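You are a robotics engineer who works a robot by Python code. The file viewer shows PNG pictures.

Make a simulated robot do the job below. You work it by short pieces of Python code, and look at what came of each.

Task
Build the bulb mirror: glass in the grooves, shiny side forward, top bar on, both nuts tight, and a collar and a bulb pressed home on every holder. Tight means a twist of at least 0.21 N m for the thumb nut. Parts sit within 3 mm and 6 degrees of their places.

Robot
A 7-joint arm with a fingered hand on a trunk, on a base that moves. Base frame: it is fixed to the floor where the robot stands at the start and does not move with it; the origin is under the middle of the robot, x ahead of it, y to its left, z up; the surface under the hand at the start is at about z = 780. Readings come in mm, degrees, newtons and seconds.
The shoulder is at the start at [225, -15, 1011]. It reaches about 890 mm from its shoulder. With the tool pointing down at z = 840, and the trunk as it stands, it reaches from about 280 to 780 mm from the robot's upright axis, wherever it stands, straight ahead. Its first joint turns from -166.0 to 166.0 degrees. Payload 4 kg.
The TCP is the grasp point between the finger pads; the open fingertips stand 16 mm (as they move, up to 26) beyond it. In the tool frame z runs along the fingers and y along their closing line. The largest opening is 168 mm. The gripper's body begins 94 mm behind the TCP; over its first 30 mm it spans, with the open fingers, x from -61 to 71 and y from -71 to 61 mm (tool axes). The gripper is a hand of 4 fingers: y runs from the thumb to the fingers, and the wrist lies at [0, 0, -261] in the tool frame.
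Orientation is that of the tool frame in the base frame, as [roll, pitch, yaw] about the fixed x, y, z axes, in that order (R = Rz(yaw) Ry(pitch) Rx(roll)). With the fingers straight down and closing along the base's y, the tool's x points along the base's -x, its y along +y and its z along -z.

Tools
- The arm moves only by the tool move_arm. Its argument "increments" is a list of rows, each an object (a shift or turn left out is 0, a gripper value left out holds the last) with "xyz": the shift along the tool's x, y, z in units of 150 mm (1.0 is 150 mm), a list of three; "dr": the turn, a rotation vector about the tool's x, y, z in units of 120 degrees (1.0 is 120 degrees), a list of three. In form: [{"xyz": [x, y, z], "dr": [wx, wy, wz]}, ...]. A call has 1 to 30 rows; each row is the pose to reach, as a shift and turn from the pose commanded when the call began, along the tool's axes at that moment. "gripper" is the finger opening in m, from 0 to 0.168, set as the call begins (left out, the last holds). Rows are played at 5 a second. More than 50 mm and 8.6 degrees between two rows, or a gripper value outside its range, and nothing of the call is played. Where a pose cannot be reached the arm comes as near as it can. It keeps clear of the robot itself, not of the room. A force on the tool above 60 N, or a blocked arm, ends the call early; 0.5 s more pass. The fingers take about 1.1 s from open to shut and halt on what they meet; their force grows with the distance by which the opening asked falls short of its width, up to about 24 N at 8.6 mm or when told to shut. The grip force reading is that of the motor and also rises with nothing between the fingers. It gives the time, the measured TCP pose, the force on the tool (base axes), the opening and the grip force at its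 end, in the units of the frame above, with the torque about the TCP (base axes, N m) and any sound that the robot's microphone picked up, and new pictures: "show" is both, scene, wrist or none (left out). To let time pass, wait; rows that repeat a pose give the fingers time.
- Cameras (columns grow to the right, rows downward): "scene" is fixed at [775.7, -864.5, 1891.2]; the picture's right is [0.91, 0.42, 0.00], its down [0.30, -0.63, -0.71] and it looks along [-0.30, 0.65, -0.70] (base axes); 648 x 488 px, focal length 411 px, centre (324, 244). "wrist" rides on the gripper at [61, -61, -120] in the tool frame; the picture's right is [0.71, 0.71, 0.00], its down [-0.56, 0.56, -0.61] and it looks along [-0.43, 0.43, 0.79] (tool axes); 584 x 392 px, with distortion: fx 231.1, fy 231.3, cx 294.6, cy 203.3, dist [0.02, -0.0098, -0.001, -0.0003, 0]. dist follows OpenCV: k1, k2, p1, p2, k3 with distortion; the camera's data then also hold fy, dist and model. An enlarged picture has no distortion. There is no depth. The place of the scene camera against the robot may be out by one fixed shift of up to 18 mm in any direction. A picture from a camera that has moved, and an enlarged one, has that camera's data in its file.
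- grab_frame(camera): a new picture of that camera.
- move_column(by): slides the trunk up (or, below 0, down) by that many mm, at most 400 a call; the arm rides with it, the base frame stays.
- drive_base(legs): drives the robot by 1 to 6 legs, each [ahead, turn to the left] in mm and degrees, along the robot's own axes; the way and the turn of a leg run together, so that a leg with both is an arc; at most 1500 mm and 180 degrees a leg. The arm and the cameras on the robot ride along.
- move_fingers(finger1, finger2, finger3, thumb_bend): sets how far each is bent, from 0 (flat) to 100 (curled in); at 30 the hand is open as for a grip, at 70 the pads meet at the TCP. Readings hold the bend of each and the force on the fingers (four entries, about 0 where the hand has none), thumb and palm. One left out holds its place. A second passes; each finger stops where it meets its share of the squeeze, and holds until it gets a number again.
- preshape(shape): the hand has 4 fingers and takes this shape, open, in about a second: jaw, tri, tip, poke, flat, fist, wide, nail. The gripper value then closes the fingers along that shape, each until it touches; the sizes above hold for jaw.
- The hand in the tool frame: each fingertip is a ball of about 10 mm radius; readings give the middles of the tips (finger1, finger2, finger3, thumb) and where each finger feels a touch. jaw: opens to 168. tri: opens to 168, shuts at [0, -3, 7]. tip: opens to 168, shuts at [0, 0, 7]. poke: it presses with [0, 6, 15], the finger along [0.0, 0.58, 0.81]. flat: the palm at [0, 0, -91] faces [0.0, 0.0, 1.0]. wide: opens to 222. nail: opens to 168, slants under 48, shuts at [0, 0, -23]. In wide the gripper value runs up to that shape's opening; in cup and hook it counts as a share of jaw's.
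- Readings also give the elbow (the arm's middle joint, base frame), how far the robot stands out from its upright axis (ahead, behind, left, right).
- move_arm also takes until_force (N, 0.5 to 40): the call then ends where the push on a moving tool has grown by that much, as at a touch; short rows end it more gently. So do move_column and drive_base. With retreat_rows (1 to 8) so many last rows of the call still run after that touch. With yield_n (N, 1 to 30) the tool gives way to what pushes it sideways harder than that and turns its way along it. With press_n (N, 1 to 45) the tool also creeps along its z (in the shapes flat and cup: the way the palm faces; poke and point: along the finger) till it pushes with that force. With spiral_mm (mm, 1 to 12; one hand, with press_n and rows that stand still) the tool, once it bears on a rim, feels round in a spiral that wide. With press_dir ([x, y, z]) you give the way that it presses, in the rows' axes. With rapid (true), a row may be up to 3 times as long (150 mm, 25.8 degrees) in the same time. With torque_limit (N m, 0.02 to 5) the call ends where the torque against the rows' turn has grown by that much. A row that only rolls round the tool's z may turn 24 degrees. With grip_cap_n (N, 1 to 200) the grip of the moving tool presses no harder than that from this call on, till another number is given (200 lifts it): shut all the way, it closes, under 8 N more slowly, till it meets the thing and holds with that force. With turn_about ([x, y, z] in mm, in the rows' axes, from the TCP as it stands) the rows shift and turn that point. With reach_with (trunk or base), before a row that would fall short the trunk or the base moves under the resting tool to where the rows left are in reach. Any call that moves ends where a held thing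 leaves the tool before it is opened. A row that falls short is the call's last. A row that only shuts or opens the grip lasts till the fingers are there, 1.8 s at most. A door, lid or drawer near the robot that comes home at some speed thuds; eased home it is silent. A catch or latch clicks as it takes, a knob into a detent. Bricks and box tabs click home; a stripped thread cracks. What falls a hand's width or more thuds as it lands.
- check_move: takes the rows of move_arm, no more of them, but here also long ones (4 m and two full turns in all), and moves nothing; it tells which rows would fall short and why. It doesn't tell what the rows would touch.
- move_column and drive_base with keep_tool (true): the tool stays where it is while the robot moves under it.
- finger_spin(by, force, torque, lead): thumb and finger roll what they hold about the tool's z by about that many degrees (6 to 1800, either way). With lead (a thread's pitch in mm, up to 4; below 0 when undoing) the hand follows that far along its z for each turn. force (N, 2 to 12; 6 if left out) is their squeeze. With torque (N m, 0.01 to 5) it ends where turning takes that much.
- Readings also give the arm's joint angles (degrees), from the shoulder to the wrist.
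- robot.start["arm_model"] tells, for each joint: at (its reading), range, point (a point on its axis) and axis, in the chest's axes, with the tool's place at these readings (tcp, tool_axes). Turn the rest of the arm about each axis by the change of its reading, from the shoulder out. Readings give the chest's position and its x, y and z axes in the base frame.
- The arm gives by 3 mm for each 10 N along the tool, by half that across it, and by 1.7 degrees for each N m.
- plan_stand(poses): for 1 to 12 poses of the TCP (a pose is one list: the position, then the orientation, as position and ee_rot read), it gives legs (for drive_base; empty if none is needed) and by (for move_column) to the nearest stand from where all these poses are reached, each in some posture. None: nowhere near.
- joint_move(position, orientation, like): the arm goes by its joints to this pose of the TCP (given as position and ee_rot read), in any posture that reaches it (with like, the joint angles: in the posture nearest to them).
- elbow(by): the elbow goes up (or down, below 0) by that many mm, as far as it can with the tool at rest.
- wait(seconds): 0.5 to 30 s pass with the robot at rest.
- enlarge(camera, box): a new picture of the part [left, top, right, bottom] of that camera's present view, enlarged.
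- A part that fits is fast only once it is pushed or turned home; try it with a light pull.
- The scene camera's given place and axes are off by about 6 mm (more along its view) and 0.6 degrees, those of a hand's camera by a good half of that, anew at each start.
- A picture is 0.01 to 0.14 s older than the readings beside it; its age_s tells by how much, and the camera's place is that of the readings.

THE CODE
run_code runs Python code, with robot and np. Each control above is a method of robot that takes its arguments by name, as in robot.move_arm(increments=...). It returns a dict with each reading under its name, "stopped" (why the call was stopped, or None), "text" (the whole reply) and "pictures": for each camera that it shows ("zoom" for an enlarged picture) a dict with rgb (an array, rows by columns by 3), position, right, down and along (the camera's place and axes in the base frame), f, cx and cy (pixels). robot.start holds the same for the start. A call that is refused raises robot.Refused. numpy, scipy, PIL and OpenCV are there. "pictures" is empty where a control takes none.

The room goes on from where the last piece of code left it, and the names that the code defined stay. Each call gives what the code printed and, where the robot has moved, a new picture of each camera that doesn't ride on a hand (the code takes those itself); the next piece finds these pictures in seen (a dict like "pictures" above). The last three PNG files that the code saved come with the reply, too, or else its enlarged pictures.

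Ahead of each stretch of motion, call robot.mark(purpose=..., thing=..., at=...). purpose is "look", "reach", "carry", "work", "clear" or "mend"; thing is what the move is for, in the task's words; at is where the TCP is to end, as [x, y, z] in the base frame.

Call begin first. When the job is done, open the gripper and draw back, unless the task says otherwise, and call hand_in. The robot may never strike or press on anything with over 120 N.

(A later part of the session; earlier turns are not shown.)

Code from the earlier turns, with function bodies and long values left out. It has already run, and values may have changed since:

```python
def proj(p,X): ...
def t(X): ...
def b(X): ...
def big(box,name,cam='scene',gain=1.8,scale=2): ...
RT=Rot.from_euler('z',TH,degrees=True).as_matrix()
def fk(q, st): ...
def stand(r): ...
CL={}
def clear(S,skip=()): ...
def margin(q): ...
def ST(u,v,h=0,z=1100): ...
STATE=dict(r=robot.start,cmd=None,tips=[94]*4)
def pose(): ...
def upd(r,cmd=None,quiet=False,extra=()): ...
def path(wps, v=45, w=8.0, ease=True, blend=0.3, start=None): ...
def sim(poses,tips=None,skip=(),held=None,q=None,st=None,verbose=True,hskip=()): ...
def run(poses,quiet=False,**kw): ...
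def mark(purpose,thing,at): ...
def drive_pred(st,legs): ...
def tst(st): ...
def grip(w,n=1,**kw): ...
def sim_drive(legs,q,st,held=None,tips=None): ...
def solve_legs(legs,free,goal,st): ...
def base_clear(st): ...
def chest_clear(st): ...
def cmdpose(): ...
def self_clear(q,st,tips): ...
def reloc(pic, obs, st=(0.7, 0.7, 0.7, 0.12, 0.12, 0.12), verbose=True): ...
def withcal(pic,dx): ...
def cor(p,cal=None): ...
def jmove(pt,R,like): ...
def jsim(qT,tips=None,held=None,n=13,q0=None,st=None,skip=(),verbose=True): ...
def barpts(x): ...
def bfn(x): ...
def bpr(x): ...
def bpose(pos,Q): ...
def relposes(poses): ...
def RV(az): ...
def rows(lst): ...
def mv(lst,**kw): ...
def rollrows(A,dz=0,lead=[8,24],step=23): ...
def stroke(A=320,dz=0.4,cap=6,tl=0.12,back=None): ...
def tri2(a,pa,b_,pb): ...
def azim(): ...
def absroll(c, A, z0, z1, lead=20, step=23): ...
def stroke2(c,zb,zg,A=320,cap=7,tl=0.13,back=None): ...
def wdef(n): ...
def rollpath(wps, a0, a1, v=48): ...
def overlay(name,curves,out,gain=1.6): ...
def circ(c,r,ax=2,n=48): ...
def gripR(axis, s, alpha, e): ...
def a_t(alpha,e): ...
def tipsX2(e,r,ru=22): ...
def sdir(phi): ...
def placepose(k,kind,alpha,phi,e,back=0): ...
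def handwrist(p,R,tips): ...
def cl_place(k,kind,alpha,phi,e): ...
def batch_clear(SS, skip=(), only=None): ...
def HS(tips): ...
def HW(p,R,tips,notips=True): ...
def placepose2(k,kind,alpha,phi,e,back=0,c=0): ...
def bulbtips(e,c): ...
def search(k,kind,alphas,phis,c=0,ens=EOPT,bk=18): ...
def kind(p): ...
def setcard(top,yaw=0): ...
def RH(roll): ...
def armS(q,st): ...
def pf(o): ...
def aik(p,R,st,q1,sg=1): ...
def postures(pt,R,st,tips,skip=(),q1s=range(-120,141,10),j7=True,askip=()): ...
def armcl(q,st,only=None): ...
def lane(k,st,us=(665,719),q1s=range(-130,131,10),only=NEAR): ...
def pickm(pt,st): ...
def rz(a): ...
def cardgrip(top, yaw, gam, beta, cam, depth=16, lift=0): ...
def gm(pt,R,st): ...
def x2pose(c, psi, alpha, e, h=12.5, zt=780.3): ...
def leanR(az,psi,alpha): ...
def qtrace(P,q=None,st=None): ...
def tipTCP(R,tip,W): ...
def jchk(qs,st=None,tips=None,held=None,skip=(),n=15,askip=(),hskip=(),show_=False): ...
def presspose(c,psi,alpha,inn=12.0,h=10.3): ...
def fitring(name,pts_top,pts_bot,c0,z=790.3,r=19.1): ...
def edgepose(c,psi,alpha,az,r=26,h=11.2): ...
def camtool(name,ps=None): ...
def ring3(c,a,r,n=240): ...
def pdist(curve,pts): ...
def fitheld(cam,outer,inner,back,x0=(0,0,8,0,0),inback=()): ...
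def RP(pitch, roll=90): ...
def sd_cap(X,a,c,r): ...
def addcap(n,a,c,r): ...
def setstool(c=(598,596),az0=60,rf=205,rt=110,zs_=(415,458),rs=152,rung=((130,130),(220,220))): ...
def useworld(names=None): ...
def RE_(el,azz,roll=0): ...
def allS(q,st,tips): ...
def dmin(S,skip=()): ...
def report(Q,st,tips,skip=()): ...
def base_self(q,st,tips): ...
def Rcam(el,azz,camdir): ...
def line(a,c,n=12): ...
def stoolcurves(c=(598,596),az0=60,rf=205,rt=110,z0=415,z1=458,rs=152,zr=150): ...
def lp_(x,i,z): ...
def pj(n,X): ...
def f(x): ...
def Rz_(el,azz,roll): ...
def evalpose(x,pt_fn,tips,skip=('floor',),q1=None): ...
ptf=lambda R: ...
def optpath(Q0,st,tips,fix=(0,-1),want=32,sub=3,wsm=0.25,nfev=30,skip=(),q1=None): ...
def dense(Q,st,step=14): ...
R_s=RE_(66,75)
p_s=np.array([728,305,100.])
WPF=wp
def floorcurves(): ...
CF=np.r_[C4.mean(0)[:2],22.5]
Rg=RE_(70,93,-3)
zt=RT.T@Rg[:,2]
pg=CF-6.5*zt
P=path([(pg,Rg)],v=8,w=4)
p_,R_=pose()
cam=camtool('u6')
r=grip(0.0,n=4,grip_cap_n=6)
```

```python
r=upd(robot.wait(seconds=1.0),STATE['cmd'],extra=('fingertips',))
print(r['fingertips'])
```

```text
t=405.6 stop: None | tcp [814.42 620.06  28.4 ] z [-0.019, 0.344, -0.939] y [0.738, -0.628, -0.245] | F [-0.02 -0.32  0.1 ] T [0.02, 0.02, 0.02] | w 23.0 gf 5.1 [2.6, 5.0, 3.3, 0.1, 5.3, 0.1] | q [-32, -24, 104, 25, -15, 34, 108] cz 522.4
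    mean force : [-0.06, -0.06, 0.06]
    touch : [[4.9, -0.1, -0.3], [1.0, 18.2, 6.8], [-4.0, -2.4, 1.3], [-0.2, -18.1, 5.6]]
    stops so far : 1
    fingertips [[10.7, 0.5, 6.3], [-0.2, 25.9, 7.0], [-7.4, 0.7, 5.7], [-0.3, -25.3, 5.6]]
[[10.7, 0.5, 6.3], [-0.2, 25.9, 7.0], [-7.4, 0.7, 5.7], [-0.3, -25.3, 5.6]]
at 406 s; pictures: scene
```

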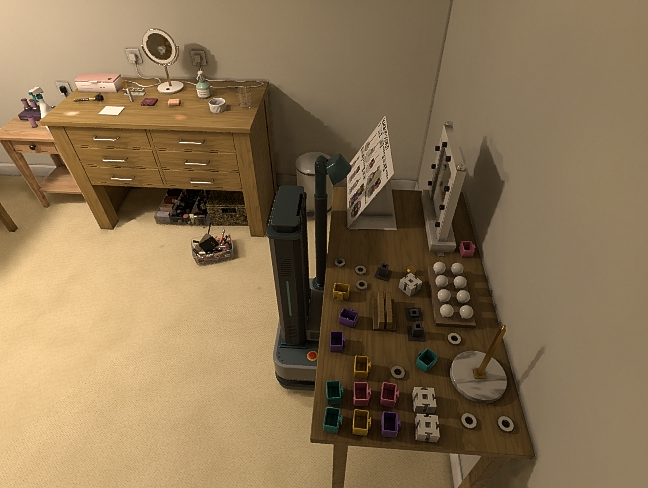

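```python
TF=[11,26,9,26]; STATE['tips']=TF
SU=stand(STATE['r'])
back1=[(pg-50*zt+[1,2,0],Rg),((822,603,140),RE_(69,92,-3)),WPF[6]]
back2=WPF[5:1:-1]+[((750,416,243),WPF[1][1])]
back3=[WPF[0],(p_s,R_s)]
P=path(back1+back2+back3,v=14,w=4);Qt,e=qtrace(P,None,SU);print(e);report(Qt[::4],SU,TF,skip=('floor',))
mark('mend','collar',WPF[6][0])
r=run(path(back1,v=14,w=4),until_force=4); print(r['fingertips'])
big([230,90,370,270],'u6',cam='wrist',gain=1.6)
```

```text
0.00012166658136450907
[-32, -24, 104, 25, -15, 34, 108] [814 620  30] az 93 el 70 [(11.2, 'sleg3', 14), (15.3, 'skirt', 31)] 162
[-18, -40, 95, 34, -13, 34, 110] [817 608  71] az 93 el 70 [(12.3, 'skirt', 31), (12.8, 'sleg3', 46)] 178
[-10, -50, 86, 40, -13, 36, 112] [821 604 126] az 92 el 69 [(11.7, 'tlegBL', 9), (13.5, 'wall', 13)] 197
[-5, -57, 77, 44, -12, 40, 113] [822 599 181] az 88 el 70 [(13.1, 'tlegBL', 9), (16.9, 'wall', 31)] 214
[-2, -61, 70, 47, -9, 45, 113] [823 594 236] az 83 el 71 [(17.2, 'seat', 14), (17.7, 'wall', 31)] 232
[3, -68, 64, 52, -3, 49, 113] [822 555 260] az 74 el 76 [(21.7, 'seat', 57), (22.3, 'wall', 31)] 245
[11, -77, 57, 61, 3, 51, 115] [819 503 275] az 56 el 79 [(25.3, 'sleg3', 51), (26.9, 'seat', 56)] 245
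[23, -92, 49, 71, 8, 41, 125] [811 478 311] az 50 el 71 [(24.5, 'table', 4), (25.5, 'tlegBL', 13)] 253
[34, -102, 46, 82, 4, 30, 128] [780 448 288] az 59 el 68 [(15.8, 'table', 4), (17.5, 'tlegBL', 31)] 224
[37, -105, 48, 87, 1, 26, 124] [754 419 248] az 65 el 71 [(21.9, 'table', 4), (27.7, 'seat', 61)] 196
[42, -109, 50, 93, -1, 18, 120] [737 385 209] az 70 el 71 [(29.7, 'table', 4), (44.7, 'tlegBL', 31)] 163
[47, -112, 54, 99, -3, 8, 114] [725 350 168] az 73 el 70 [(43.5, 'table', 4), (57.3, 'tlegBL', 21)] 131
[52, -112, 60, 101, -5, -3, 106] [727 320 122] az 75 el 67 [(58.3, 'tlegBL', 21), (70.7, 'table', 4)] 113
t=415.3 stop: None | tcp [823.95 594.59 254.4 ] z [0.049, 0.309, -0.95] y [0.741, -0.649, -0.173] | F [-0.41  0.59 -0.2 ] T [0.01, 0.01, 0.02] | w 22.9 gf 6.4 [3.5, 6.9, 5.6, 0.0, 7.4, 0.0] | q [-1, -63, 68, 46, -8, 49, 113] cz 517.6
    touch : [[5.5, 0.0, 0.2], [0.2, 18.6, 6.7], [-4.9, -2.5, 5.0], [0.2, -17.4, 6.3]]
    joints allow a turn about the tool's z of : [60.0, -290.0]
    stops so far : 1
[[10.3, -0.5, 6.1], [-0.2, 25.9, 6.3], [-6.7, 0.7, 6.3], [-0.3, -25.3, 5.6]]
at 415 s; pictures: scene, u6.png
```

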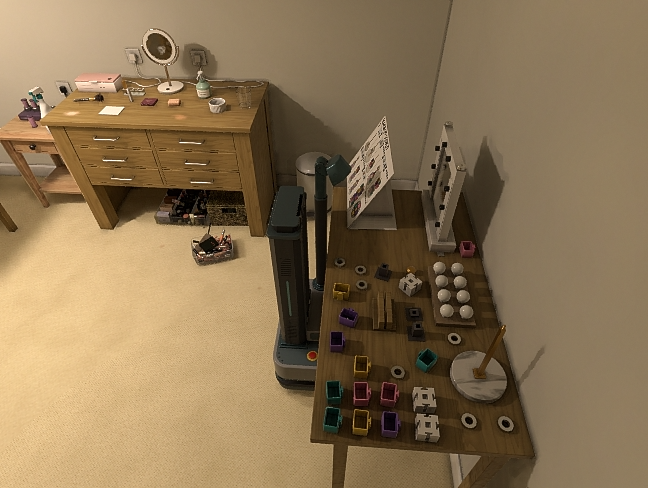

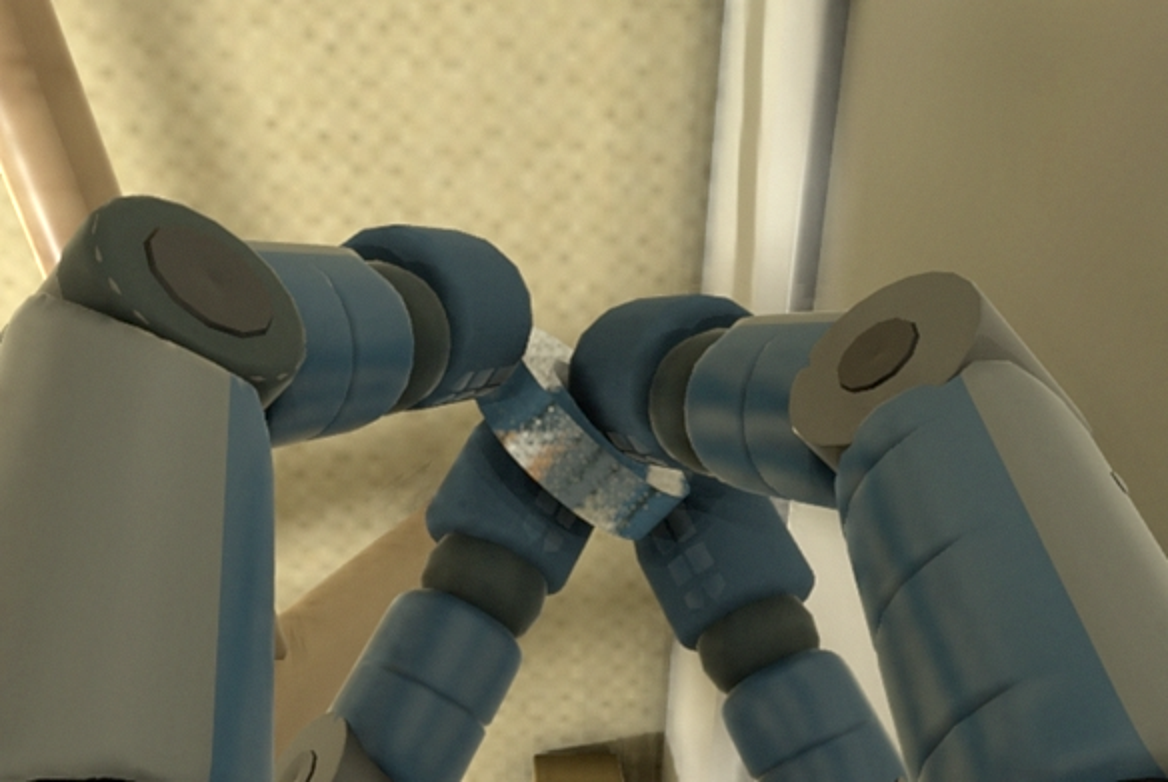

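```python
SU=stand(STATE['r'])
P=path(back2,v=14,w=4);Qt,e=qtrace(P,None,SU);print(e,min(clear(allS(x,SU,TF)[0])[0] for x in Qt))
mark('mend','collar',p_s)
r=run(P,until_force=4)
if not r['stopped']:
    r=run(path([WPF[0],((728,290,100),R_s)],v=28,w=5)); print(r['elbow'],r['fingertips'])
useworld()
stN=stand(r);q=np.array(r['joint angles']);print(tst(stN))
sim_drive([[-700,0]],q,stN,tips=TF)
```

```text
7.446937514326784e-05 (17.4, 'tlegBL', 31)
t=426.0 stop: None | tcp [749.15 415.34 241.4 ] z [0.128, 0.288, -0.949] y [0.571, -0.804, -0.167] | F [ 0.89 -0.46  0.  ] T [-0.0, 0.05, 0.02] | w 22.9 gf 5.9 [3.3, 6.6, 4.6, 0.1, 7.3, 0.0] | q [40, -108, 51, 84, 1, 27, 124] cz 528.0
    touch : [[4.6, 0.2, 0.6], [-0.5, 19.3, 6.0], [-4.3, -1.8, 2.9], [0.2, -18.0, 6.5]]
    joints allow a turn about the tool's z of : [50.0, -290.0]
    stops so far : 1
t=428.3 stop: None | tcp [728.93 291.42 101.  ] z [0.106, 0.395, -0.912] y [0.732, -0.652, -0.197] | F [ 0.06 -0.13 -0.3 ] T [0.0, 0.0, -0.01] | w 23.4 gf 6.0 [3.2, 7.2, 4.9, 0.0, 7.6, 0.1] | q [57, -113, 62, 103, -8, -8, 100] cz 517.6
    touch : [[4.6, -0.4, 0.1], [0.1, 19.1, 6.7], [-3.4, -2.3, 3.8], [-0.3, -17.7, 6.0]]
    joints allow a turn about the tool's z of : [70.0, -60.0]
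    stops so far : 1
[569.9, 326.5, 604.7] [[10.3, -0.5, 6.1], [0.4, 26.4, 6.5], [-7.8, 0.2, 5.1], [-0.3, -25.3, 5.6]]
[358.03  27.6    0.09 517.6 ]
drive end [-341.97   26.56    0.09  517.6 ] base 25 arm (23.1, 'apron', 10) hand (-17.6, 'tlegFL', 43) held (1000000000.0,)
at 428 s; pictures: scene
```

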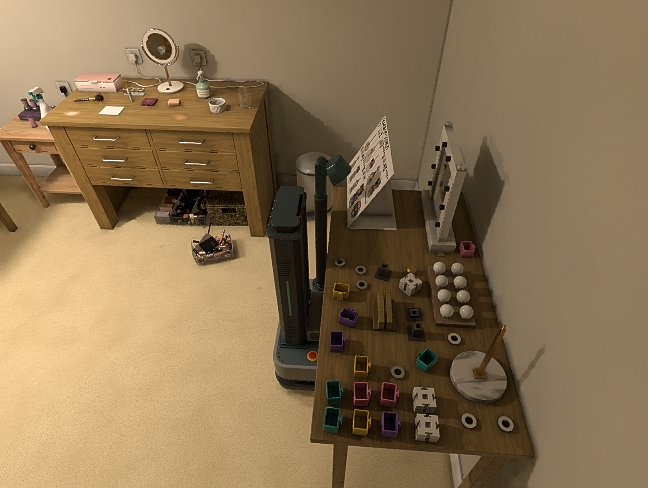

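```python
useworld()
P=path([((752,245,100),RE_(62,68))],v=28,w=5); s=sim(P,tips=TF); qb=s['q']; print(base_self(qb,stN,TF), self_clear(qb,stN,TF))
s_=sim_drive([[-545,0]],qb,stN,tips=TF)
print('raise',min((clear(allS(qb,np.r_[s_[:3],z],TF)[0])[0]) for z in np.linspace(1100,517,25)))
S2p=ST(210,-222,0,1100)
for pt in [(600,20,815),(580,30,815),(610,-10,815),(560,20,815)]:
    for az in (0,90,180,-90):
        o=postures(pt,RV(az),S2p,[55]*4,skip=('table','c8'),q1s=range(-140,141,10))
        if o: print(pt,az,np.round(o[0]['q']).astype(int).tolist(),'arm',o[0]['arm'],'hand',o[0]['hand'],'m',round(o[0]['m']),'self',round(o[0]['self']))
```

```text
sim rows 4 err 0.0000 margin 23 arm (86.3, 'table', 11, 0) hand (60.0, 'tlegBL', 3, 0) held  q [64, -111, 63, 108, -10, -17, 89]
58 120
drive end [-186.97   26.79    0.09  517.6 ] base 25 arm (24.3, 'apron', 10) hand (35.4, 'tlegFL', 43) held (1000000000.0,)
raise (80.0, 'floor', 35)
(600, 20, 815) 0 [-100, 88, 35, 112, 0, 33, 147] arm (54.7, 'card', 20) hand (21.8, 'hR2', 43) m 25 self 151
(600, 20, 815) 90 [-110, 97, 39, 103, 0, 38, 58] arm (54.7, 'card', 20) hand (51.7, 'ball', 16) m 38 self 151
(600, 20, 815) 180 [-110, 97, 39, 103, 0, 38, -32] arm (54.7, 'card', 20) hand (51.7, 'ball', 26) m 38 self 121
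(600, 20, 815) -90 [-110, 97, 39, 103, 0, 38, -122] arm (54.7, 'card', 20) hand (51.7, 'ball', 36) m 38 self 151
(580, 30, 815) 0 [-100, 85, 32, 116, 0, 31, 150] arm (39.7, 'card', 20) hand (34.6, 'hR2', 43) m 22 self 132
(580, 30, 815) 90 [30, -94, 36, 110, 0, 34, 109] arm (45.0, 'card', 20) hand (47.2, 'card', 43) m 37 self 132
(580, 30, 815) 180 [30, -94, 36, 110, 0, 34, 19] arm (45.0, 'card', 20) hand (47.5, 'cbase', 7) m 37 self 109
(580, 30, 815) -90 [30, -94, 36, 110, 0, 34, -71] arm (45.0, 'card', 20) hand (47.5, 'cbase', 17) m 37 self 132
(610, -10, 815) 0 [-100, 93, 35, 110, 0, 34, 143] arm (80.6, 'hR3', 20) hand (25.7, 'ball', 7) m 29 self 161
(610, -10, 815) 90 [40, -96, 37, 107, 0, 36, 101] arm (77.9, 'hR3', 19) hand (25.7, 'ball', 17) m 39 self 161
(610, -10, 815) 180 [40, -96, 37, 107, 0, 36, 11] arm (77.9, 'hR3', 19) hand (25.7, 'ball', 27) m 39 self 121
(610, -10, 815) -90 [40, -96, 37, 107, 0, 36, -79] arm (77.9, 'hR3', 19) hand (25.7, 'ball', 37) m 39 self 161
(560, 20, 815) 0 [-120, 105, 37, 106, 0, 36, 150] arm (46.4, 'card', 20) hand (47.7, 'card', 23) m 22 self 111
(560, 20, 815) 90 [30, -96, 33, 115, 0, 32, 111] arm (54.6, 'card', 20) hand (30.4, 'card', 43) m 32 self 111
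(560, 20, 815) 180 [30, -96, 33, 115, 0, 32, 21] arm (54.6, 'card', 20) hand (47.7, 'card', 3) m 32 self 87
(560, 20, 815) -90 [30, -96, 33, 115, 0, 32, -69] arm (54.6, 'card', 20) hand (47.7, 'card', 13) m 32 self 111
at 428 s; pictures: none, as the robot has not moved
```

```python
mark('mend','collar',(207,245,680))
r=run(P)
r=upd(robot.drive_base(legs=[[-560,0]])); print(tst(stand(r)))
if not r['stopped']:
    r=upd(robot.move_column(by=400),quiet=True)
    r=upd(robot.move_column(by=180)); print(r['trunk travel left (down, up)'],r['fingertips'])
```

```text
t=429.6 stop: None | tcp [752.24 244.73  98.7 ] z [0.172, 0.435, -0.884] y [0.757, -0.632, -0.164] | F [-0.34  0.24 -0.5 ] T [-0.0, -0.01, 0.0] | w 23.3 gf 5.8 [3.0, 6.7, 4.7, 0.0, 7.4, 0.1] | q [63, -111, 63, 108, -10, -17, 89] cz 517.6
    touch : [[5.2, -0.1, -0.2], [0.4, 19.1, 7.1], [-3.5, -1.9, 3.9], [0.1, -17.5, 6.3]]
    joints allow a turn about the tool's z of : [80.0, -260.0]
    stops so far : 1
t=433.4 stop: None | tcp [195.42 244.27  99.7 ] z [0.172, 0.434, -0.884] y [0.754, -0.636, -0.165] | F [-0.11  0.26  1.  ] T [-0.02, -0.01, -0.01] | w 23.9 gf 6.0 [3.1, 7.1, 5.3, 0.1, 7.6, 0.0] | q [63, -111, 63, 108, -10, -17, 89] cz 518.2
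    touch : [[5.3, 0.2, -0.7], [-0.2, 19.0, 6.9], [-5.4, -2.7, 4.7], [0.0, -18.1, 6.0]]
    stops so far : 1
[-197.36   28.3    -0.24  518.2 ]
t=441.7 stop: None | tcp [195.87 244.31 679.2 ] z [0.172, 0.434, -0.884] y [0.754, -0.636, -0.165] | F [-0.41  0.05 -0.4 ] T [0.03, 0.03, 0.0] | w 23.2 gf 5.9 [2.9, 6.6, 4.0, 0.0, 7.5, 0.0] | q [64, -111, 63, 108, -10, -17, 89] cz 1100.4
    touch : [[5.2, 0.1, -0.4], [-0.1, 18.6, 7.2], [-4.1, -2.4, 3.2], [-0.9, -18.5, 6.0]]
    stops so far : 1
[-582.0, 8.0] [[10.1, -0.3, 6.0], [-0.5, 26.5, 6.5], [-7.8, 0.2, 5.1], [-0.3, -25.3, 5.6]]
at 442 s; pictures: scene
```

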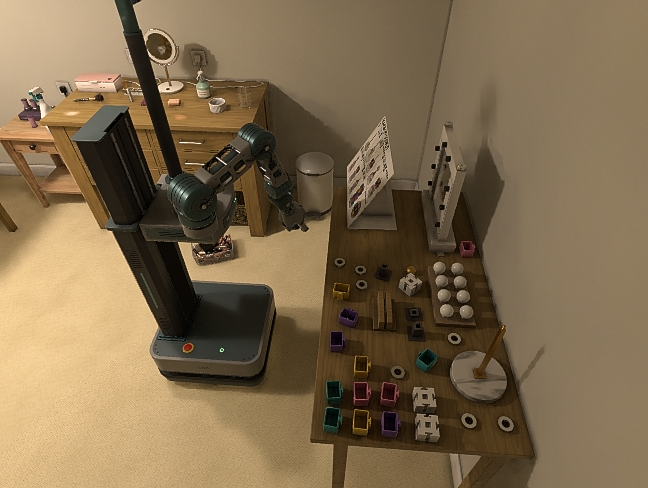

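```python
stN=stand(STATE['r']); q=np.array(STATE['r']['joint angles'])
Rd=leanR(90,225,25); print(np.round(RT.T@Rd,2))
o=postures((612,32,890),Rd,S2p,TF,skip=('table','c8'),q1s=range(-130,-80,10))
for x in o[:3]: print(np.round(x['q']).astype(int).tolist(),x['arm'],x['hand'],round(x['m']),x['self'])
qd=o[0]['q']
c=jchk([q,qd],stN,TF,n=25,show_=True);print(c)
L=solve_legs([[0,-64],[500,64]],[(0,1),(1,0),(1,1)],np.array([210,-222,0]),stN);print(L);sim_drive(L,qd,stN,tips=TF)
print('chest',min(chest_clear(x) for x in drive_pred(stN,L)))
```

```text
[[ 0.64  0.71  0.3 ]
 [ 0.64 -0.71  0.3 ]
 [ 0.42 -0.   -0.91]]
[-110, 111, 20, 124, -18, 17, 53] (110.4, 'card', 23) (21.4, 'card', 43) 23 96
[-120, 118, 25, 116, -18, 19, 55] (110.4, 'card', 23) (21.4, 'card', 43) 17 87
[-100, 102, 16, 131, -19, 15, 51] (110.4, 'card', 23) (21.4, 'card', 43) 16 106
[[226, 247, 689], [254, 252, 698], [280, 259, 707], [304, 267, 717], [325, 276, 726], [343, 285, 735], [359, 295, 744], [371, 305, 754], [380, 315, 763], [386, 325, 772], [388, 334, 781], [388, 342, 790], [384, 348, 799], [378, 353, 808], [369, 357, 817], [357, 358, 825], [343, 357, 834], [327, 353, 842], [309, 348, 851], [290, 339, 859], [269, 328, 867], [248, 315, 875], [227, 299, 883], [206, 280, 890]]
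{'arm': (89.6, 'table', 23, np.float64(0.21)), 'hand': (-24.5, 'table', 13, np.float64(0.25)), 'held': (1000000000.0,), 'self': 96}
[[0.0, -62.8], [502.9, 63.0]]
drive end [ 209.95 -222.12   -0.04 1100.4 ] base 120 arm (110.8, 'card', 23) hand (21.8, 'card', 43) held (1000000000.0,)
chest (46.4, 'y1', 4)
at 442 s; pictures: none, as the robot has not moved
```

```python
DROP=np.array([612,16.])
qd=aik(b(np.r_[DROP,890]),Rd,S2p,-110,1)
bestm=None
for pt in [(270,260,860),(280,240,880),(250,280,850),(290,200,860)]:
    for q1 in (-30,-15,0):
        qm=aik(b(np.array(pt,float)),Rd,stN,q1,1)
        if qm is None: continue
        c=jchk([q,qm,qd],stN,TF,n=14); sc=min(c['arm'][0],c['hand'][0],c['self'],4*margin(qm).min())
        if bestm is None or sc>bestm[0]: bestm=(sc,pt,qm,c)
print(bestm)
```

```text
(np.float64(0.7006114531242247), (250, 280, 850), array([  0.  , -51.83,  14.34, 146.82,   2.8 ,  -6.01,  96.28]), {'arm': (147.4, 'table', 23, np.float64(0.08)), 'hand': (42.1, 'table', 13, np.float64(0.46)), 'held': (1000000000.0,), 'self': 96})
at 442 s; pictures: none, as the robot has not moved
```

```python
rng=np.random.default_rng(0);bestm=None
for i in range(120):
    qm=(q+qd)/2+rng.normal(size=7)*np.array([15,15,15,12,10,25,0])+np.array([0,0,-15,0,0,15,0])
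    if margin(qm).min()<12: continue
    c=jchk([q,qm,qd],stN,TF,n=9); sc=min(c['arm'][0],c['hand'][0],c['self'],50)-0.15*np.linalg.norm(qm-(q+qd)/2)
    if bestm is None or sc>bestm[0]: bestm=(sc,qm,c)
print(bestm); qm=bestm[1]; print(jchk([q,qm,qd],stN,TF,n=12,show_=True))
```

```text
(np.float64(43.981883004008196), array([-31.57, -11.74,  72.82, 114.7 , -34.97,  -0.73,  69.59]), {'arm': (104.3, 'table', 19, np.float64(0.62)), 'hand': (79.5, 'table', 13, np.float64(0.62)), 'held': (1000000000.0,), 'self': 96})
[[197, 250, 671], [197, 259, 663], [193, 272, 657], [187, 286, 652], [177, 303, 649], [164, 321, 647], [147, 340, 646], [127, 360, 647], [103, 379, 648], [76, 398, 652], [46, 416, 656], [77, 437, 673], [106, 451, 691], [133, 457, 710], [156, 456, 730], [176, 447, 751], [192, 432, 773], [204, 409, 796], [211, 381, 819], [214, 347, 842], [212, 308, 866], [206, 264, 890]]
{'arm': (104.4, 'table', 19, np.float64(0.64)), 'hand': (80.1, 'table', 13, np.float64(0.64)), 'held': (1000000000.0,), 'self': 96}
at 442 s; pictures: none, as the robot has not moved
```

```python
L=solve_legs([[-120,-58],[600,58]],[(0,1),(1,0),(1,1)],np.array([210,-222,0]),stN);print(L)
s1_=sim_drive(L[:1],q,stN,tips=TF)
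c=jchk([q,qd],s1_,TF,n=20);print(c)
sim_drive(L[1:],qd,s1_,tips=TF)
if c['hand'][0]>25:
    mark('mend','collar',np.r_[DROP,890])
    r=upd(robot.drive_base(legs=L[:1])); stN=stand(r); print(tst(stN))
    p_,R_=fk(qd,stN)[:2]
    print(jchk([r['joint angles'],qd],stN,TF,n=20))
    r=jmove(t(p_),R_,qd); stN=stand(r); q=np.array(r['joint angles'])
    L=solve_legs([[0,0],[600,58]],[(0,1),(1,0),(1,1)],np.array([210,-222,0]),stN);print(L)
    L2=solve_legs([[300,29],[300,29]],[(0,0),(0,1),(1,1)],np.array([210,-222,0]),stN);print(L2)
    sim_drive(L2,q,stN,tips=TF);print('chest',min(chest_clear(x) for x in drive_pred(stN,L2)))
```

```text
[[-120.0, -62.9], [623.0, 63.1]]
drive end [-294.49   87.82  -63.14 1100.4 ] base 340 arm (149.5, 'table', 23) hand (87.6, 'table', 3) held (1000000000.0,)
{'arm': (213.4, 'table', 23, np.float64(0.42)), 'hand': (66.7, 'table', 6, np.float64(0.53)), 'held': (1000000000.0,), 'self': 96}
drive end [ 209.8  -222.29   -0.04 1100.4 ] base 121 arm (126.8, 'card', 23) hand (37.5, 'card', 43) held (1000000000.0,)
t=445.5 stop: None | tcp [  79.   -162.89  679.8 ] z [0.465, 0.047, -0.884] y [-0.217, -0.962, -0.165] | F [ 0.28 -0.11 -0.8 ] T [-0.03, -0.01, -0.01] | w 23.7 gf 6.2 [3.1, 7.3, 2.6, 0.1, 7.5, 0.1] | q [64, -111, 63, 108, -10, -17, 89] cz 1101.2
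    touch : [[5.0, 0.0, 0.2], [-0.4, 19.2, 6.6], [-3.0, -0.8, -0.8], [0.0, -17.3, 6.0]]
    stops so far : 1
[-294.47   86.01  -62.82 1101.2 ]
{'arm': (212.9, 'table', 23, np.float64(0.42)), 'hand': (65.3, 'table', 6, np.float64(0.53)), 'held': (1000000000.0,), 'self': 96}
Traceback (most recent call last):
  File "code248", line 10, in <module>
    r=jmove(t(p_),R_,qd); stN=stand(r); q=np.array(r['joint angles'])
  File "code79", line 4, in jmove
    return upd(robot.joint_move(position=[float(x) for x in b(pt)],orientation=[float(x) for x in e],like=[float(x) for x in like]))
               ~~~~~~~~~~~~~~~~^^^^^^^^^^^^^^^^^^^^^^^^^^^^^^^^^^^^^^^^^^^^^^^^^^^^^^^^^^^^^^^^^^^^^^^^^^^^^^^^^^^^^^^^^^^^^^^^^^^^
Refused: it found no way there; nothing moved
at 445 s; pictures: scene
```

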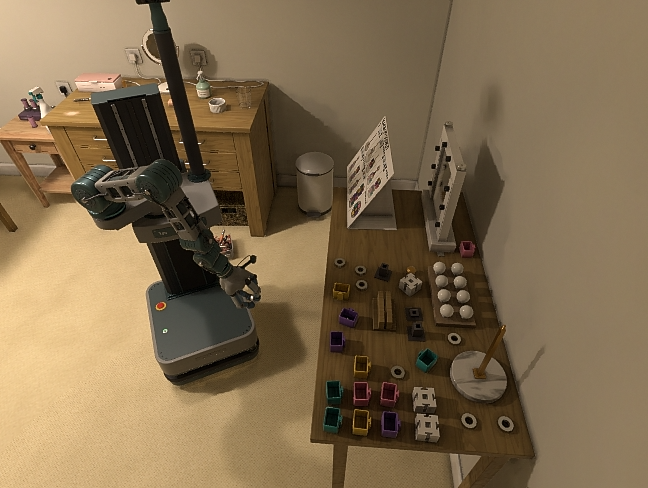

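```python
Q1S=list(range(-98,131,12))
def pick2(pt,st):
    bst=-99
    for q1 in Q1S:
        q=aik(b(np.array(pt,float)),RV(180),st,q1,1)
        if q is not None: bst=max(bst,min(margin(q)[:6].min(),q[3]-15))
    return bst
for (u,v) in [(210,-222),(185,-240),(170,-270),(160,-300),(150,-220),(120,-220),(100,-200),(50,-200),(50,-170)]:
    st=ST(u,v,0,1100)
    print((u,v),'base',round(base_clear(st)), {k:round(lane(k,st,q1s=Q1S)[0]) for k in ['T1','T2','R1','R2','R3']}, {k:round(pick2((*CL[k][:2],798),st)) for k in ('c4','c5','c6','c7')}, lane('T2',st,q1s=Q1S)[1])
```

```text
(210, -222) base 129 {'T1': -99, 'T2': 2, 'R1': -99, 'R2': -99, 'R3': -99} {'c4': 34, 'c5': 50, 'c6': 63, 'c7': 40} [-98, 33, 39, 110, 77, -21, -168]
(185, -240) base 111 {'T1': 5, 'T2': 10, 'R1': -99, 'R2': 4, 'R3': -99} {'c4': 38, 'c5': 58, 'c6': 65, 'c7': 33} [-98, 36, 43, 101, 73, -22, -175]
(170, -270) base 83 {'T1': 12, 'T2': 16, 'R1': -99, 'R2': -99, 'R3': -99} {'c4': 38, 'c5': 57, 'c6': 65, 'c7': 35} [-98, 36, 48, 89, 70, -20, 178]
(160, -300) base 57 {'T1': 17, 'T2': 20, 'R1': -99, 'R2': -99, 'R3': -99} {'c4': 33, 'c5': 60, 'c6': 65, 'c7': 38} [-98, 35, 53, 77, 69, -17, 172]
(150, -220) base 137 {'T1': 17, 'T2': 21, 'R1': 15, 'R2': 10, 'R3': -99} {'c4': 43, 'c5': 64, 'c6': 54, 'c7': -99} [-98, 42, 43, 99, 67, -26, -179]
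(120, -220) base 146 {'T1': 32, 'T2': 32, 'R1': 13, 'R2': 19, 'R3': -99} {'c4': 48, 'c5': 65, 'c6': 42, 'c7': -99} [-98, 46, 45, 92, 62, -27, 176]
(100, -200) base 172 {'T1': 42, 'T2': 40, 'R1': 11, 'R2': 19, 'R3': 6} {'c4': 55, 'c5': 65, 'c6': 20, 'c7': -99} [-98, 50, 45, 93, 58, -30, 174]
(50, -200) base 197 {'T1': 42, 'T2': 41, 'R1': 15, 'R2': 23, 'R3': 48} {'c4': 60, 'c5': 57, 'c6': -99, 'c7': -99} [-86, 40, 46, 89, 55, -30, 171]
(50, -170) base 223 {'T1': 42, 'T2': 41, 'R1': 17, 'R2': 23, 'R3': 48} {'c4': 64, 'c5': 53, 'c6': -99, 'c7': -99} [-86, 44, 43, 96, 54, -33, 172]
at 445 s; pictures: none, as the robot has not moved
```

```python
for (ju,jv) in [(265,-235),(245,-250),(235,-275),(255,-215)]:
  for h in (25,35,45):
    u,v=ju-60*np.cos(np.radians(h)),jv-60*np.sin(np.radians(h))
    st=ST(u,v,h,1100)
    print((round(u),round(v),h),'base',round(base_clear(st)),'chest',chest_clear(st)[:2], {k:round(lane(k,st,q1s=Q1S)[0]) for k in ['T1','T2','R1','R2','R3']}, {k:round(pick2((*CL[k][:2],798),st)) for k in ('c4','c5','c6','c7')}, lane('T2',st,q1s=Q1S)[1])
```

```text
(211, -260, 25) base 135 chest (46.0, 'p1') {'T1': 24, 'T2': 26, 'R1': 2, 'R2': 10, 'R3': -99} {'c4': 33, 'c5': 50, 'c6': 65, 'c7': 42} [-98, 66, 49, 85, 65, -22, 174]
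(216, -269, 35) base 122 chest (46.0, 'y1') {'T1': 34, 'T2': 35, 'R1': -99, 'R2': 8, 'R3': 9} {'c4': 34, 'c5': 52, 'c6': 65, 'c7': 42} [-98, 77, 54, 74, 62, -20, 168]
(223, -277, 45) base 96 chest (46.2, 'y1') {'T1': 42, 'T2': 41, 'R1': -99, 'R2': 6, 'R3': 23} {'c4': 36, 'c5': 54, 'c6': 65, 'c7': 42} [-98, 88, 60, 60, 59, -17, 161]
(191, -275, 25) base 130 chest (47.2, 'p1') {'T1': 33, 'T2': 34, 'R1': -99, 'R2': 2, 'R3': 7} {'c4': 36, 'c5': 57, 'c6': 65, 'c7': 37} [-98, 67, 53, 76, 62, -21, 169]
(196, -284, 35) base 121 chest (46.5, 'y1') {'T1': 42, 'T2': 41, 'R1': -99, 'R2': 2, 'R3': 23} {'c4': 37, 'c5': 58, 'c6': 65, 'c7': 37} [-98, 78, 59, 63, 59, -18, 162]
(203, -292, 45) base 99 chest (48.2, 'y1') {'T1': 42, 'T2': 41, 'R1': 14, 'R2': 19, 'R3': 36} {'c4': 38, 'c5': 57, 'c6': 65, 'c7': 36} [-98, 89, 68, 45, 56, -13, 154]
(181, -300, 25) base 112 chest (52.7, 'p1') {'T1': 37, 'T2': 38, 'R1': -99, 'R2': -99, 'R3': 17} {'c4': 36, 'c5': 57, 'c6': 65, 'c7': 39} [-98, 66, 59, 64, 61, -17, 163]
(186, -309, 35) base 106 chest (47.5, 'p1') {'T1': 42, 'T2': 41, 'R1': 9, 'R2': 14, 'R3': 31} {'c4': 35, 'c5': 58, 'c6': 65, 'c7': 39} [-98, 78, 67, 47, 58, -13, 155]
(193, -317, 45) base 89 chest (48.2, 'p1') {'T1': 42, 'T2': 41, 'R1': 23, 'R2': 29, 'R3': 43} {'c4': 33, 'c5': 59, 'c6': 63, 'c7': 39} [-86, 75, 65, 51, 58, -14, 157]
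(201, -240, 25) base 158 chest (46.0, 'y1') {'T1': 28, 'T2': 30, 'R1': 10, 'R2': 19, 'R3': -99} {'c4': 39, 'c5': 57, 'c6': 65, 'c7': 29} [-98, 68, 47, 89, 64, -25, 175]
(206, -249, 35) base 144 chest (46.5, 'y1') {'T1': 39, 'T2': 38, 'R1': 8, 'R2': 18, 'R3': 12} {'c4': 37, 'c5': 55, 'c6': 65, 'c7': 29} [-98, 80, 52, 78, 60, -23, 169]
(213, -257, 45) base 117 chest (46.0, 'y1') {'T1': 42, 'T2': 41, 'R1': 6, 'R2': 16, 'R3': 28} {'c4': 36, 'c5': 53, 'c6': 65, 'c7': 29} [-98, 90, 58, 66, 58, -19, 163]
at 445 s; pictures: none, as the robot has not moved
```

```python
S3=ST(203,-280,40,1100)
stN=stand(STATE['r']); q=np.array(STATE['r']['joint angles'])
o=postures(np.r_[DROP,900],Rd,S3,TF,skip=('table','c8'),q1s=range(-90,-40,10))
for x in o[:4]: print(np.round(x['q']).astype(int).tolist(),x['arm'],x['hand'],round(x['m']),x['self'])
qd=aik(b(np.r_[DROP,900]),Rd,S3,-80,1)
c=jchk([q,qd],stN,TF,n=12,show_=True);print(np.round(qd),c)
L=solve_legs([[250,0],[500,103]],[(0,0),(1,0),(1,1)],np.array([203,-280,40]),stN);print(L)
sim_drive(L,qd,stN,tips=TF);print('chest',min(chest_clear(x) for x in drive_pred(stN,L)))
```

```text
[-70, 110, 22, 118, -19, 21, 55] (127.7, 'card', 23) (36.7, 'card', 43) 25 198
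[-60, 101, 18, 125, -19, 19, 53] (127.7, 'card', 23) (36.7, 'card', 43) 22 208
[-80, 118, 27, 110, -18, 23, 57] (127.7, 'card', 23) (36.7, 'card', 43) 17 187
[-50, 92, 13, 132, -19, 16, 51] (127.7, 'card', 23) (36.7, 'card', 43) 15 211
[[106, -241, 700], [129, -309, 719], [145, -366, 739], [152, -412, 759], [150, -444, 779], [136, -463, 800], [112, -469, 820], [75, -462, 841], [28, -444, 861], [-30, -415, 881], [-97, -378, 901]]
[-80. 118.  27. 110. -18.  23.  57.] {'arm': (269.0, 'table', 23, np.float64(0.27)), 'hand': (154.7, 'table', 3, np.float64(0.36)), 'held': (1000000000.0,), 'self': 186}
[[333.1, 0.0], [404.4, 102.8]]
drive end [ 203.03 -280.1    39.98 1101.2 ] base 76 arm (128.2, 'card', 23) hand (37.1, 'card', 43) held (1000000000.0,)
chest (47.6, 'y1', 2)
at 445 s; pictures: none, as the robot has not moved
```

```python
qd=aik(b(np.r_[DROP,900]),Rd,S3,-68,1)
qm=(q+qd)/2
for qq in (qm,qd):
    p_,R_=fk(qq,stN)[:2]; r=jmove(t(p_),R_,qq)
stN=stand(r); q=np.array(r['joint angles'])
L=solve_legs([[250,0],[500,103]],[(0,0),(1,0),(1,1)],np.array([203,-280,40]),stN);print(L)
sim_drive(L,q,stN,tips=TF);print('chest',min(chest_clear(x) for x in drive_pred(stN,L)), r['fingertips'])
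```

```text
t=449.2 stop: None | tcp [ 115.86 -456.21  793.6 ] z [0.405, -0.192, -0.894] y [-0.585, -0.805, -0.092] | F [-0.3  -0.21  0.4 ] T [-0.03, 0.0, -0.01] | w 23.4 gf 6.0 [2.8, 6.7, 3.3, 0.0, 7.2, 0.0] | q [-3, 0, 42, 113, -15, 2, 71] cz 1101.3
    touch : [[4.4, 0.2, 0.1], [0.4, 19.1, 6.3], [-2.6, -0.9, -0.4], [-0.6, -17.8, 6.3]]
    stops so far : 1
t=452.7 stop: None | tcp [ -96.38 -378.09  901.5 ] z [0.224, -0.356, -0.907] y [-0.845, -0.535, 0.002] | F [-0.22 -0.56 -1.2 ] T [0.01, 0.04, 0.02] | w 23.9 gf 6.3 [3.2, 7.2, 3.0, 0.0, 7.3, 0.0] | q [-69, 109, 22, 118, -19, 21, 54] cz 1101.9
    touch : [[4.5, -0.4, 0.4], [0.2, 19.1, 6.6], [-3.8, -1.2, -0.1], [0.6, -17.9, 6.1]]
    stops so far : 1
[[333.9, 0.0], [404.2, 102.8]]
drive end [ 203.02 -280.14   39.97 1101.9 ] base 76 arm (127.8, 'card', 23) hand (36.8, 'card', 43) held (1000000000.0,)
chest (48.3, 'y1', 2) [[10.8, -0.7, 5.0], [-0.6, 25.9, 6.4], [-6.3, 0.3, 4.0], [-0.3, -25.3, 5.6]]
at 453 s; pictures: scene
```

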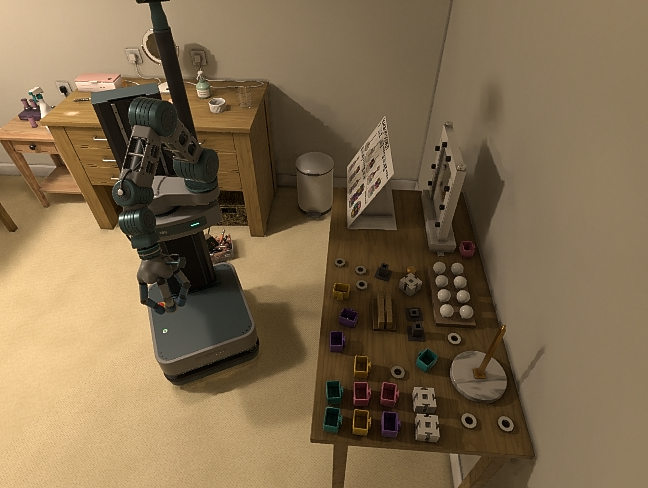

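```python
r=upd(robot.drive_base(legs=L)); stN=stand(r); print(tst(stN), r['fingertips'])
big([230,90,370,270],'u6',cam='wrist',gain=1.6)
```

```text
t=459.9 stop: None | tcp [621.65   8.99 900.6 ] z [0.302, 0.298, -0.906] y [0.707, -0.707, 0.003] | F [-0.5  -0.99 -0.3 ] T [0.02, 0.0, 0.0] | w 23.7 gf 6.3 [2.8, 6.7, 2.9, 0.1, 7.0, 0.0] | q [-68, 109, 22, 118, -19, 21, 54] cz 1101.4
    touch : [[4.7, -0.2, -0.2], [0.5, 19.1, 6.7], [-1.8, -1.5, -0.5], [0.0, -17.8, 6.2]]
    stops so far : 1
    cut short : leg 2
[ 208.91 -285.21   39.85 1101.4 ] [[10.1, 0.1, 6.3], [-0.6, 25.9, 6.4], [-6.3, 0.3, 4.0], [-0.3, -25.3, 5.6]]
at 460 s; pictures: scene, u6.png
```

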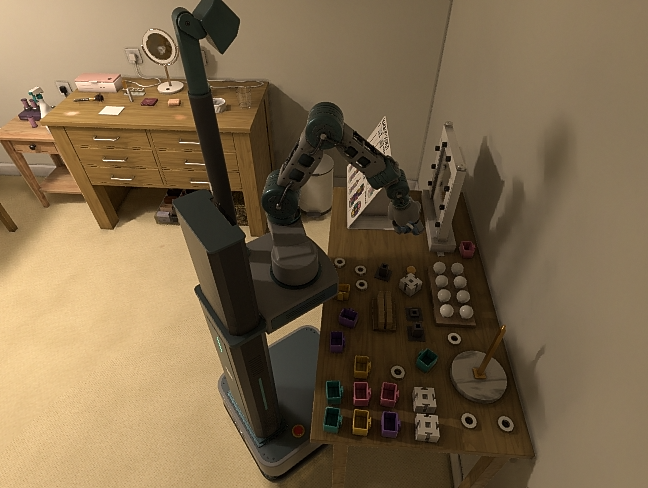

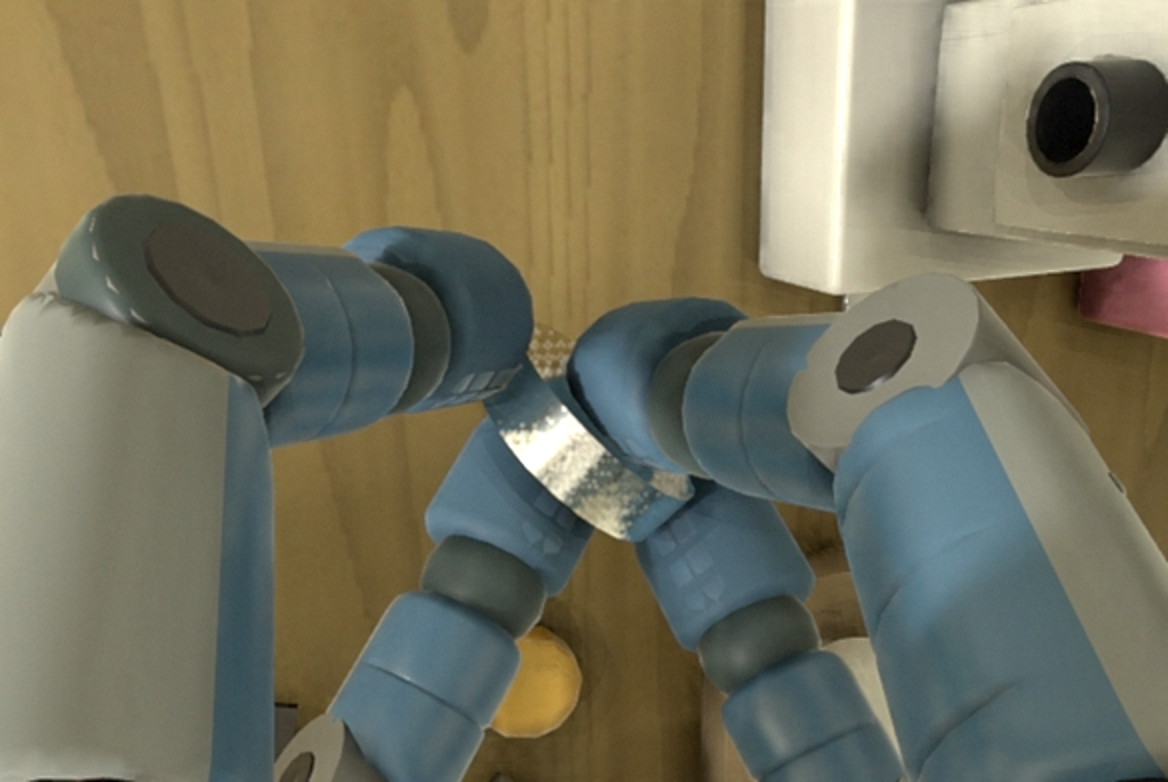

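```python
print(r['text'])
big([300,240,530,460],'s1',gain=1.5)
```

```text
clock: 459.9
position: [575.1, 236.2, 900.6]
ee_rot: [179.8, -25.1, 66.6]
wrist_force: [-0.1, -1.1, -0.3]
wrist_torque: [0.02, 0.01, 0.0]
width: 23.7
gripper_force: 6.3
shape: jaw
bend: [70.0, 62.0, 71.0, 62.0]
finger forces: [2.8, 6.7, 2.9, 0.1, 7.0, 0.0]
fingertips: [[10.1, 0.1, 6.3], [-0.6, 25.9, 6.4], [-6.3, 0.3, 4.0], [-0.3, -25.3, 5.6]]
touch: [[4.7, -0.2, -0.2], [0.5, 19.1, 6.7], [-1.8, -1.5, -0.5], [0.0, -17.8, 6.2]]
joint angles: [-68.5, 108.8, 21.8, 118.3, -18.6, 20.6, 54.2]
elbow: [343.7, 41.9, 1329.3]
trunk travel left (down, up): [-585.0, 5.0]
robot x, y, heading: [302.9, -186.0, 61.1]
stands out: [547.0, 255.0, 267.0, 267.0]
chest position: [298.9, -188.8, 1101.4]
chest axes: [[0.4795, 0.8775, 0.0], [-0.8775, 0.4795, -0.0001], [-0.0001, 0.0, 1.0]]
stops so far: 1
cut short: leg 2
at 460 s; pictures: s1.png
```

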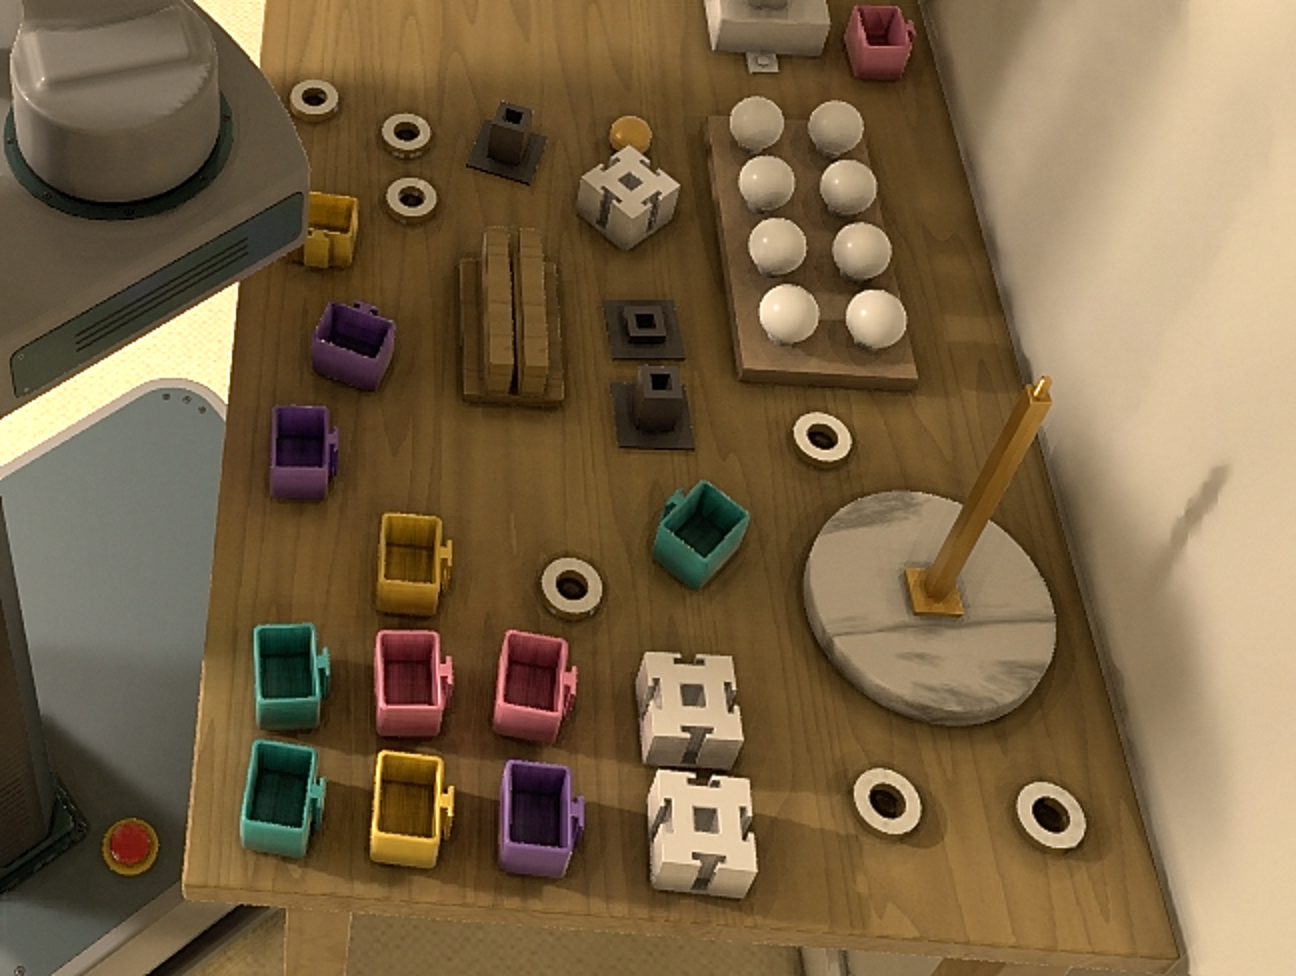

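```python
mark('mend','collar',np.r_[DROP,808])
P=path([(np.r_[DROP,816],Rd)],v=25); sim(P,tips=TF,skip=('table','c8'))
r=run(P)
r=run(path([(np.r_[DROP,803],Rd)],v=5),until_force=1.0)
p0=t(pose()[0]); print(p0)
big([200,60,400,270],'u6',cam='wrist',gain=1.6)
```

```text
sim rows 6 err 0.0002 margin 26 arm (124.7, 'card', 20, 5) hand (44.6, 'card', 43, 0) held  q [-69, 108, 36, 120, -17, 6, 51]
t=461.6 stop: None | tcp [612.1   17.48 817.  ] z [0.302, 0.298, -0.906] y [0.707, -0.707, 0.003] | F [-0.48  0.41  0.7 ] T [-0.04, -0.01, -0.01] | w 23.9 gf 5.8 [3.2, 7.3, 2.9, 0.1, 7.3, 0.0] | q [-68, 107, 35, 121, -17, 6, 51] cz 1101.4
    touch : [[4.1, 0.3, 0.0], [-0.6, 19.6, 6.2], [-2.1, -1.3, 0.1], [0.2, -18.5, 6.3]]
    joints allow a turn about the tool's z of : [120.0, -230.0]
    stops so far : 1
t=463.2 stop: stopped in row 5: the force on the tool changed by as much as was asked; the commanded pose now lies on the row's line, as far along as the tool got | tcp [610.36  15.26 807.  ] z [0.292, 0.296, -0.909] y [0.707, -0.707, -0.003] | F [ 0.82 -0.65  0.3 ] T [-0.01, 0.01, 0.0] | w 23.8 gf 5.9 [3.2, 6.9, 3.0, 0.0, 7.0, 0.0] | q [-68, 106, 37, 120, -17, 5, 50] cz 1101.4
    touch : [[5.4, 0.1, 0.0], [0.3, 20.1, 7.5], [-1.9, -1.3, -0.3], [-0.5, -18.4, 6.4]]
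    joints allow a turn about the tool's z of : [120.0, -230.0]
    stops so far : 1
    stopped in row 5 : the force on the tool changed by as much as was asked; the commanded pose now lies on the row's line, as far along as the tool got
[610.36  15.26 807.  ]
at 463 s; pictures: scene, u6.png
```

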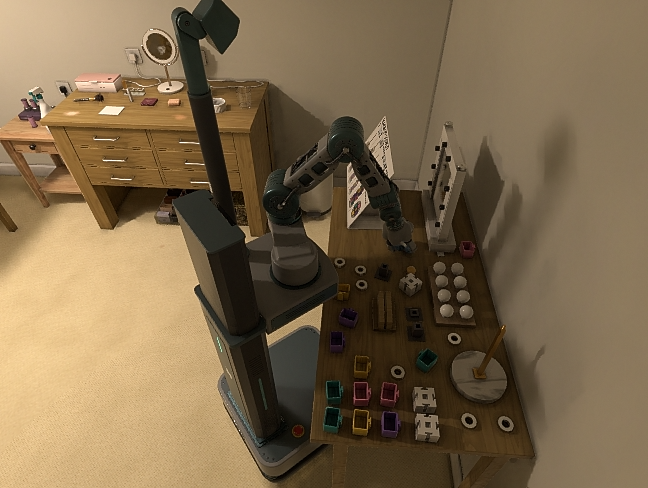

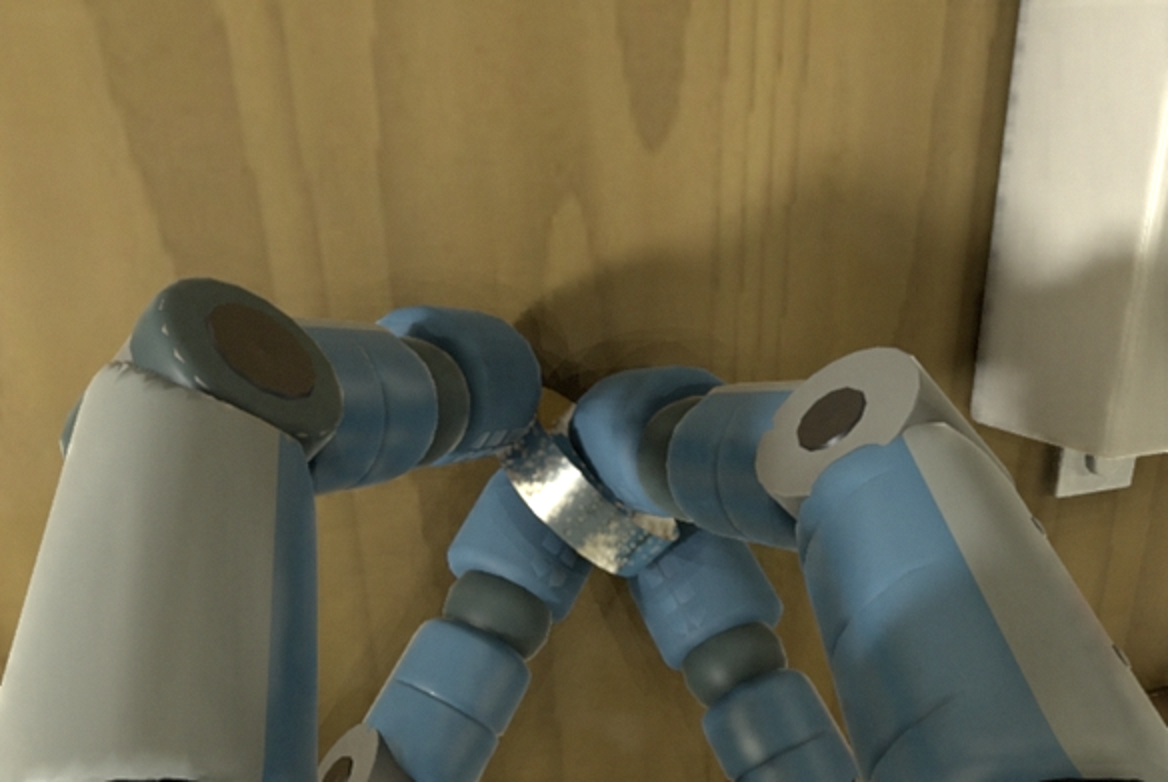

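```python
c0=cmdpose()[0]; p0=t(c0)
dd=np.array([-0.707,-0.707,0])
P=[(b(p0+dd*a+[0,0,h]),leanR(90,225,al)) for a,h,al in [(1,3,25),(5,11,24),(11,21,19),(15,29,12),(17,33,5),(17,34,0)]]
r=run(P,gripper=0.064); STATE['tips']=[41]*4
big([200,60,400,270],'w1',cam='wrist',gain=1.6)
```

```text
t=465.5 stop: None | tcp [598.98   4.38 839.2 ] z [0.002, 0.007, -1.0] y [0.708, -0.706, -0.003] | F [-0.11 -0.28  0.  ] T [0.04, 0.01, 0.02] | w 65.0 gf 0.1 [0.1, 0.1, 0.1, 0.1, 0.0, 0.1] | q [-60, 87, 33, 108, 0, 38, 58] cz 1101.4
    joints allow a turn about the tool's z of : [110.0, -230.0]
    stops so far : 1
at 466 s; pictures: scene, w1.png
```

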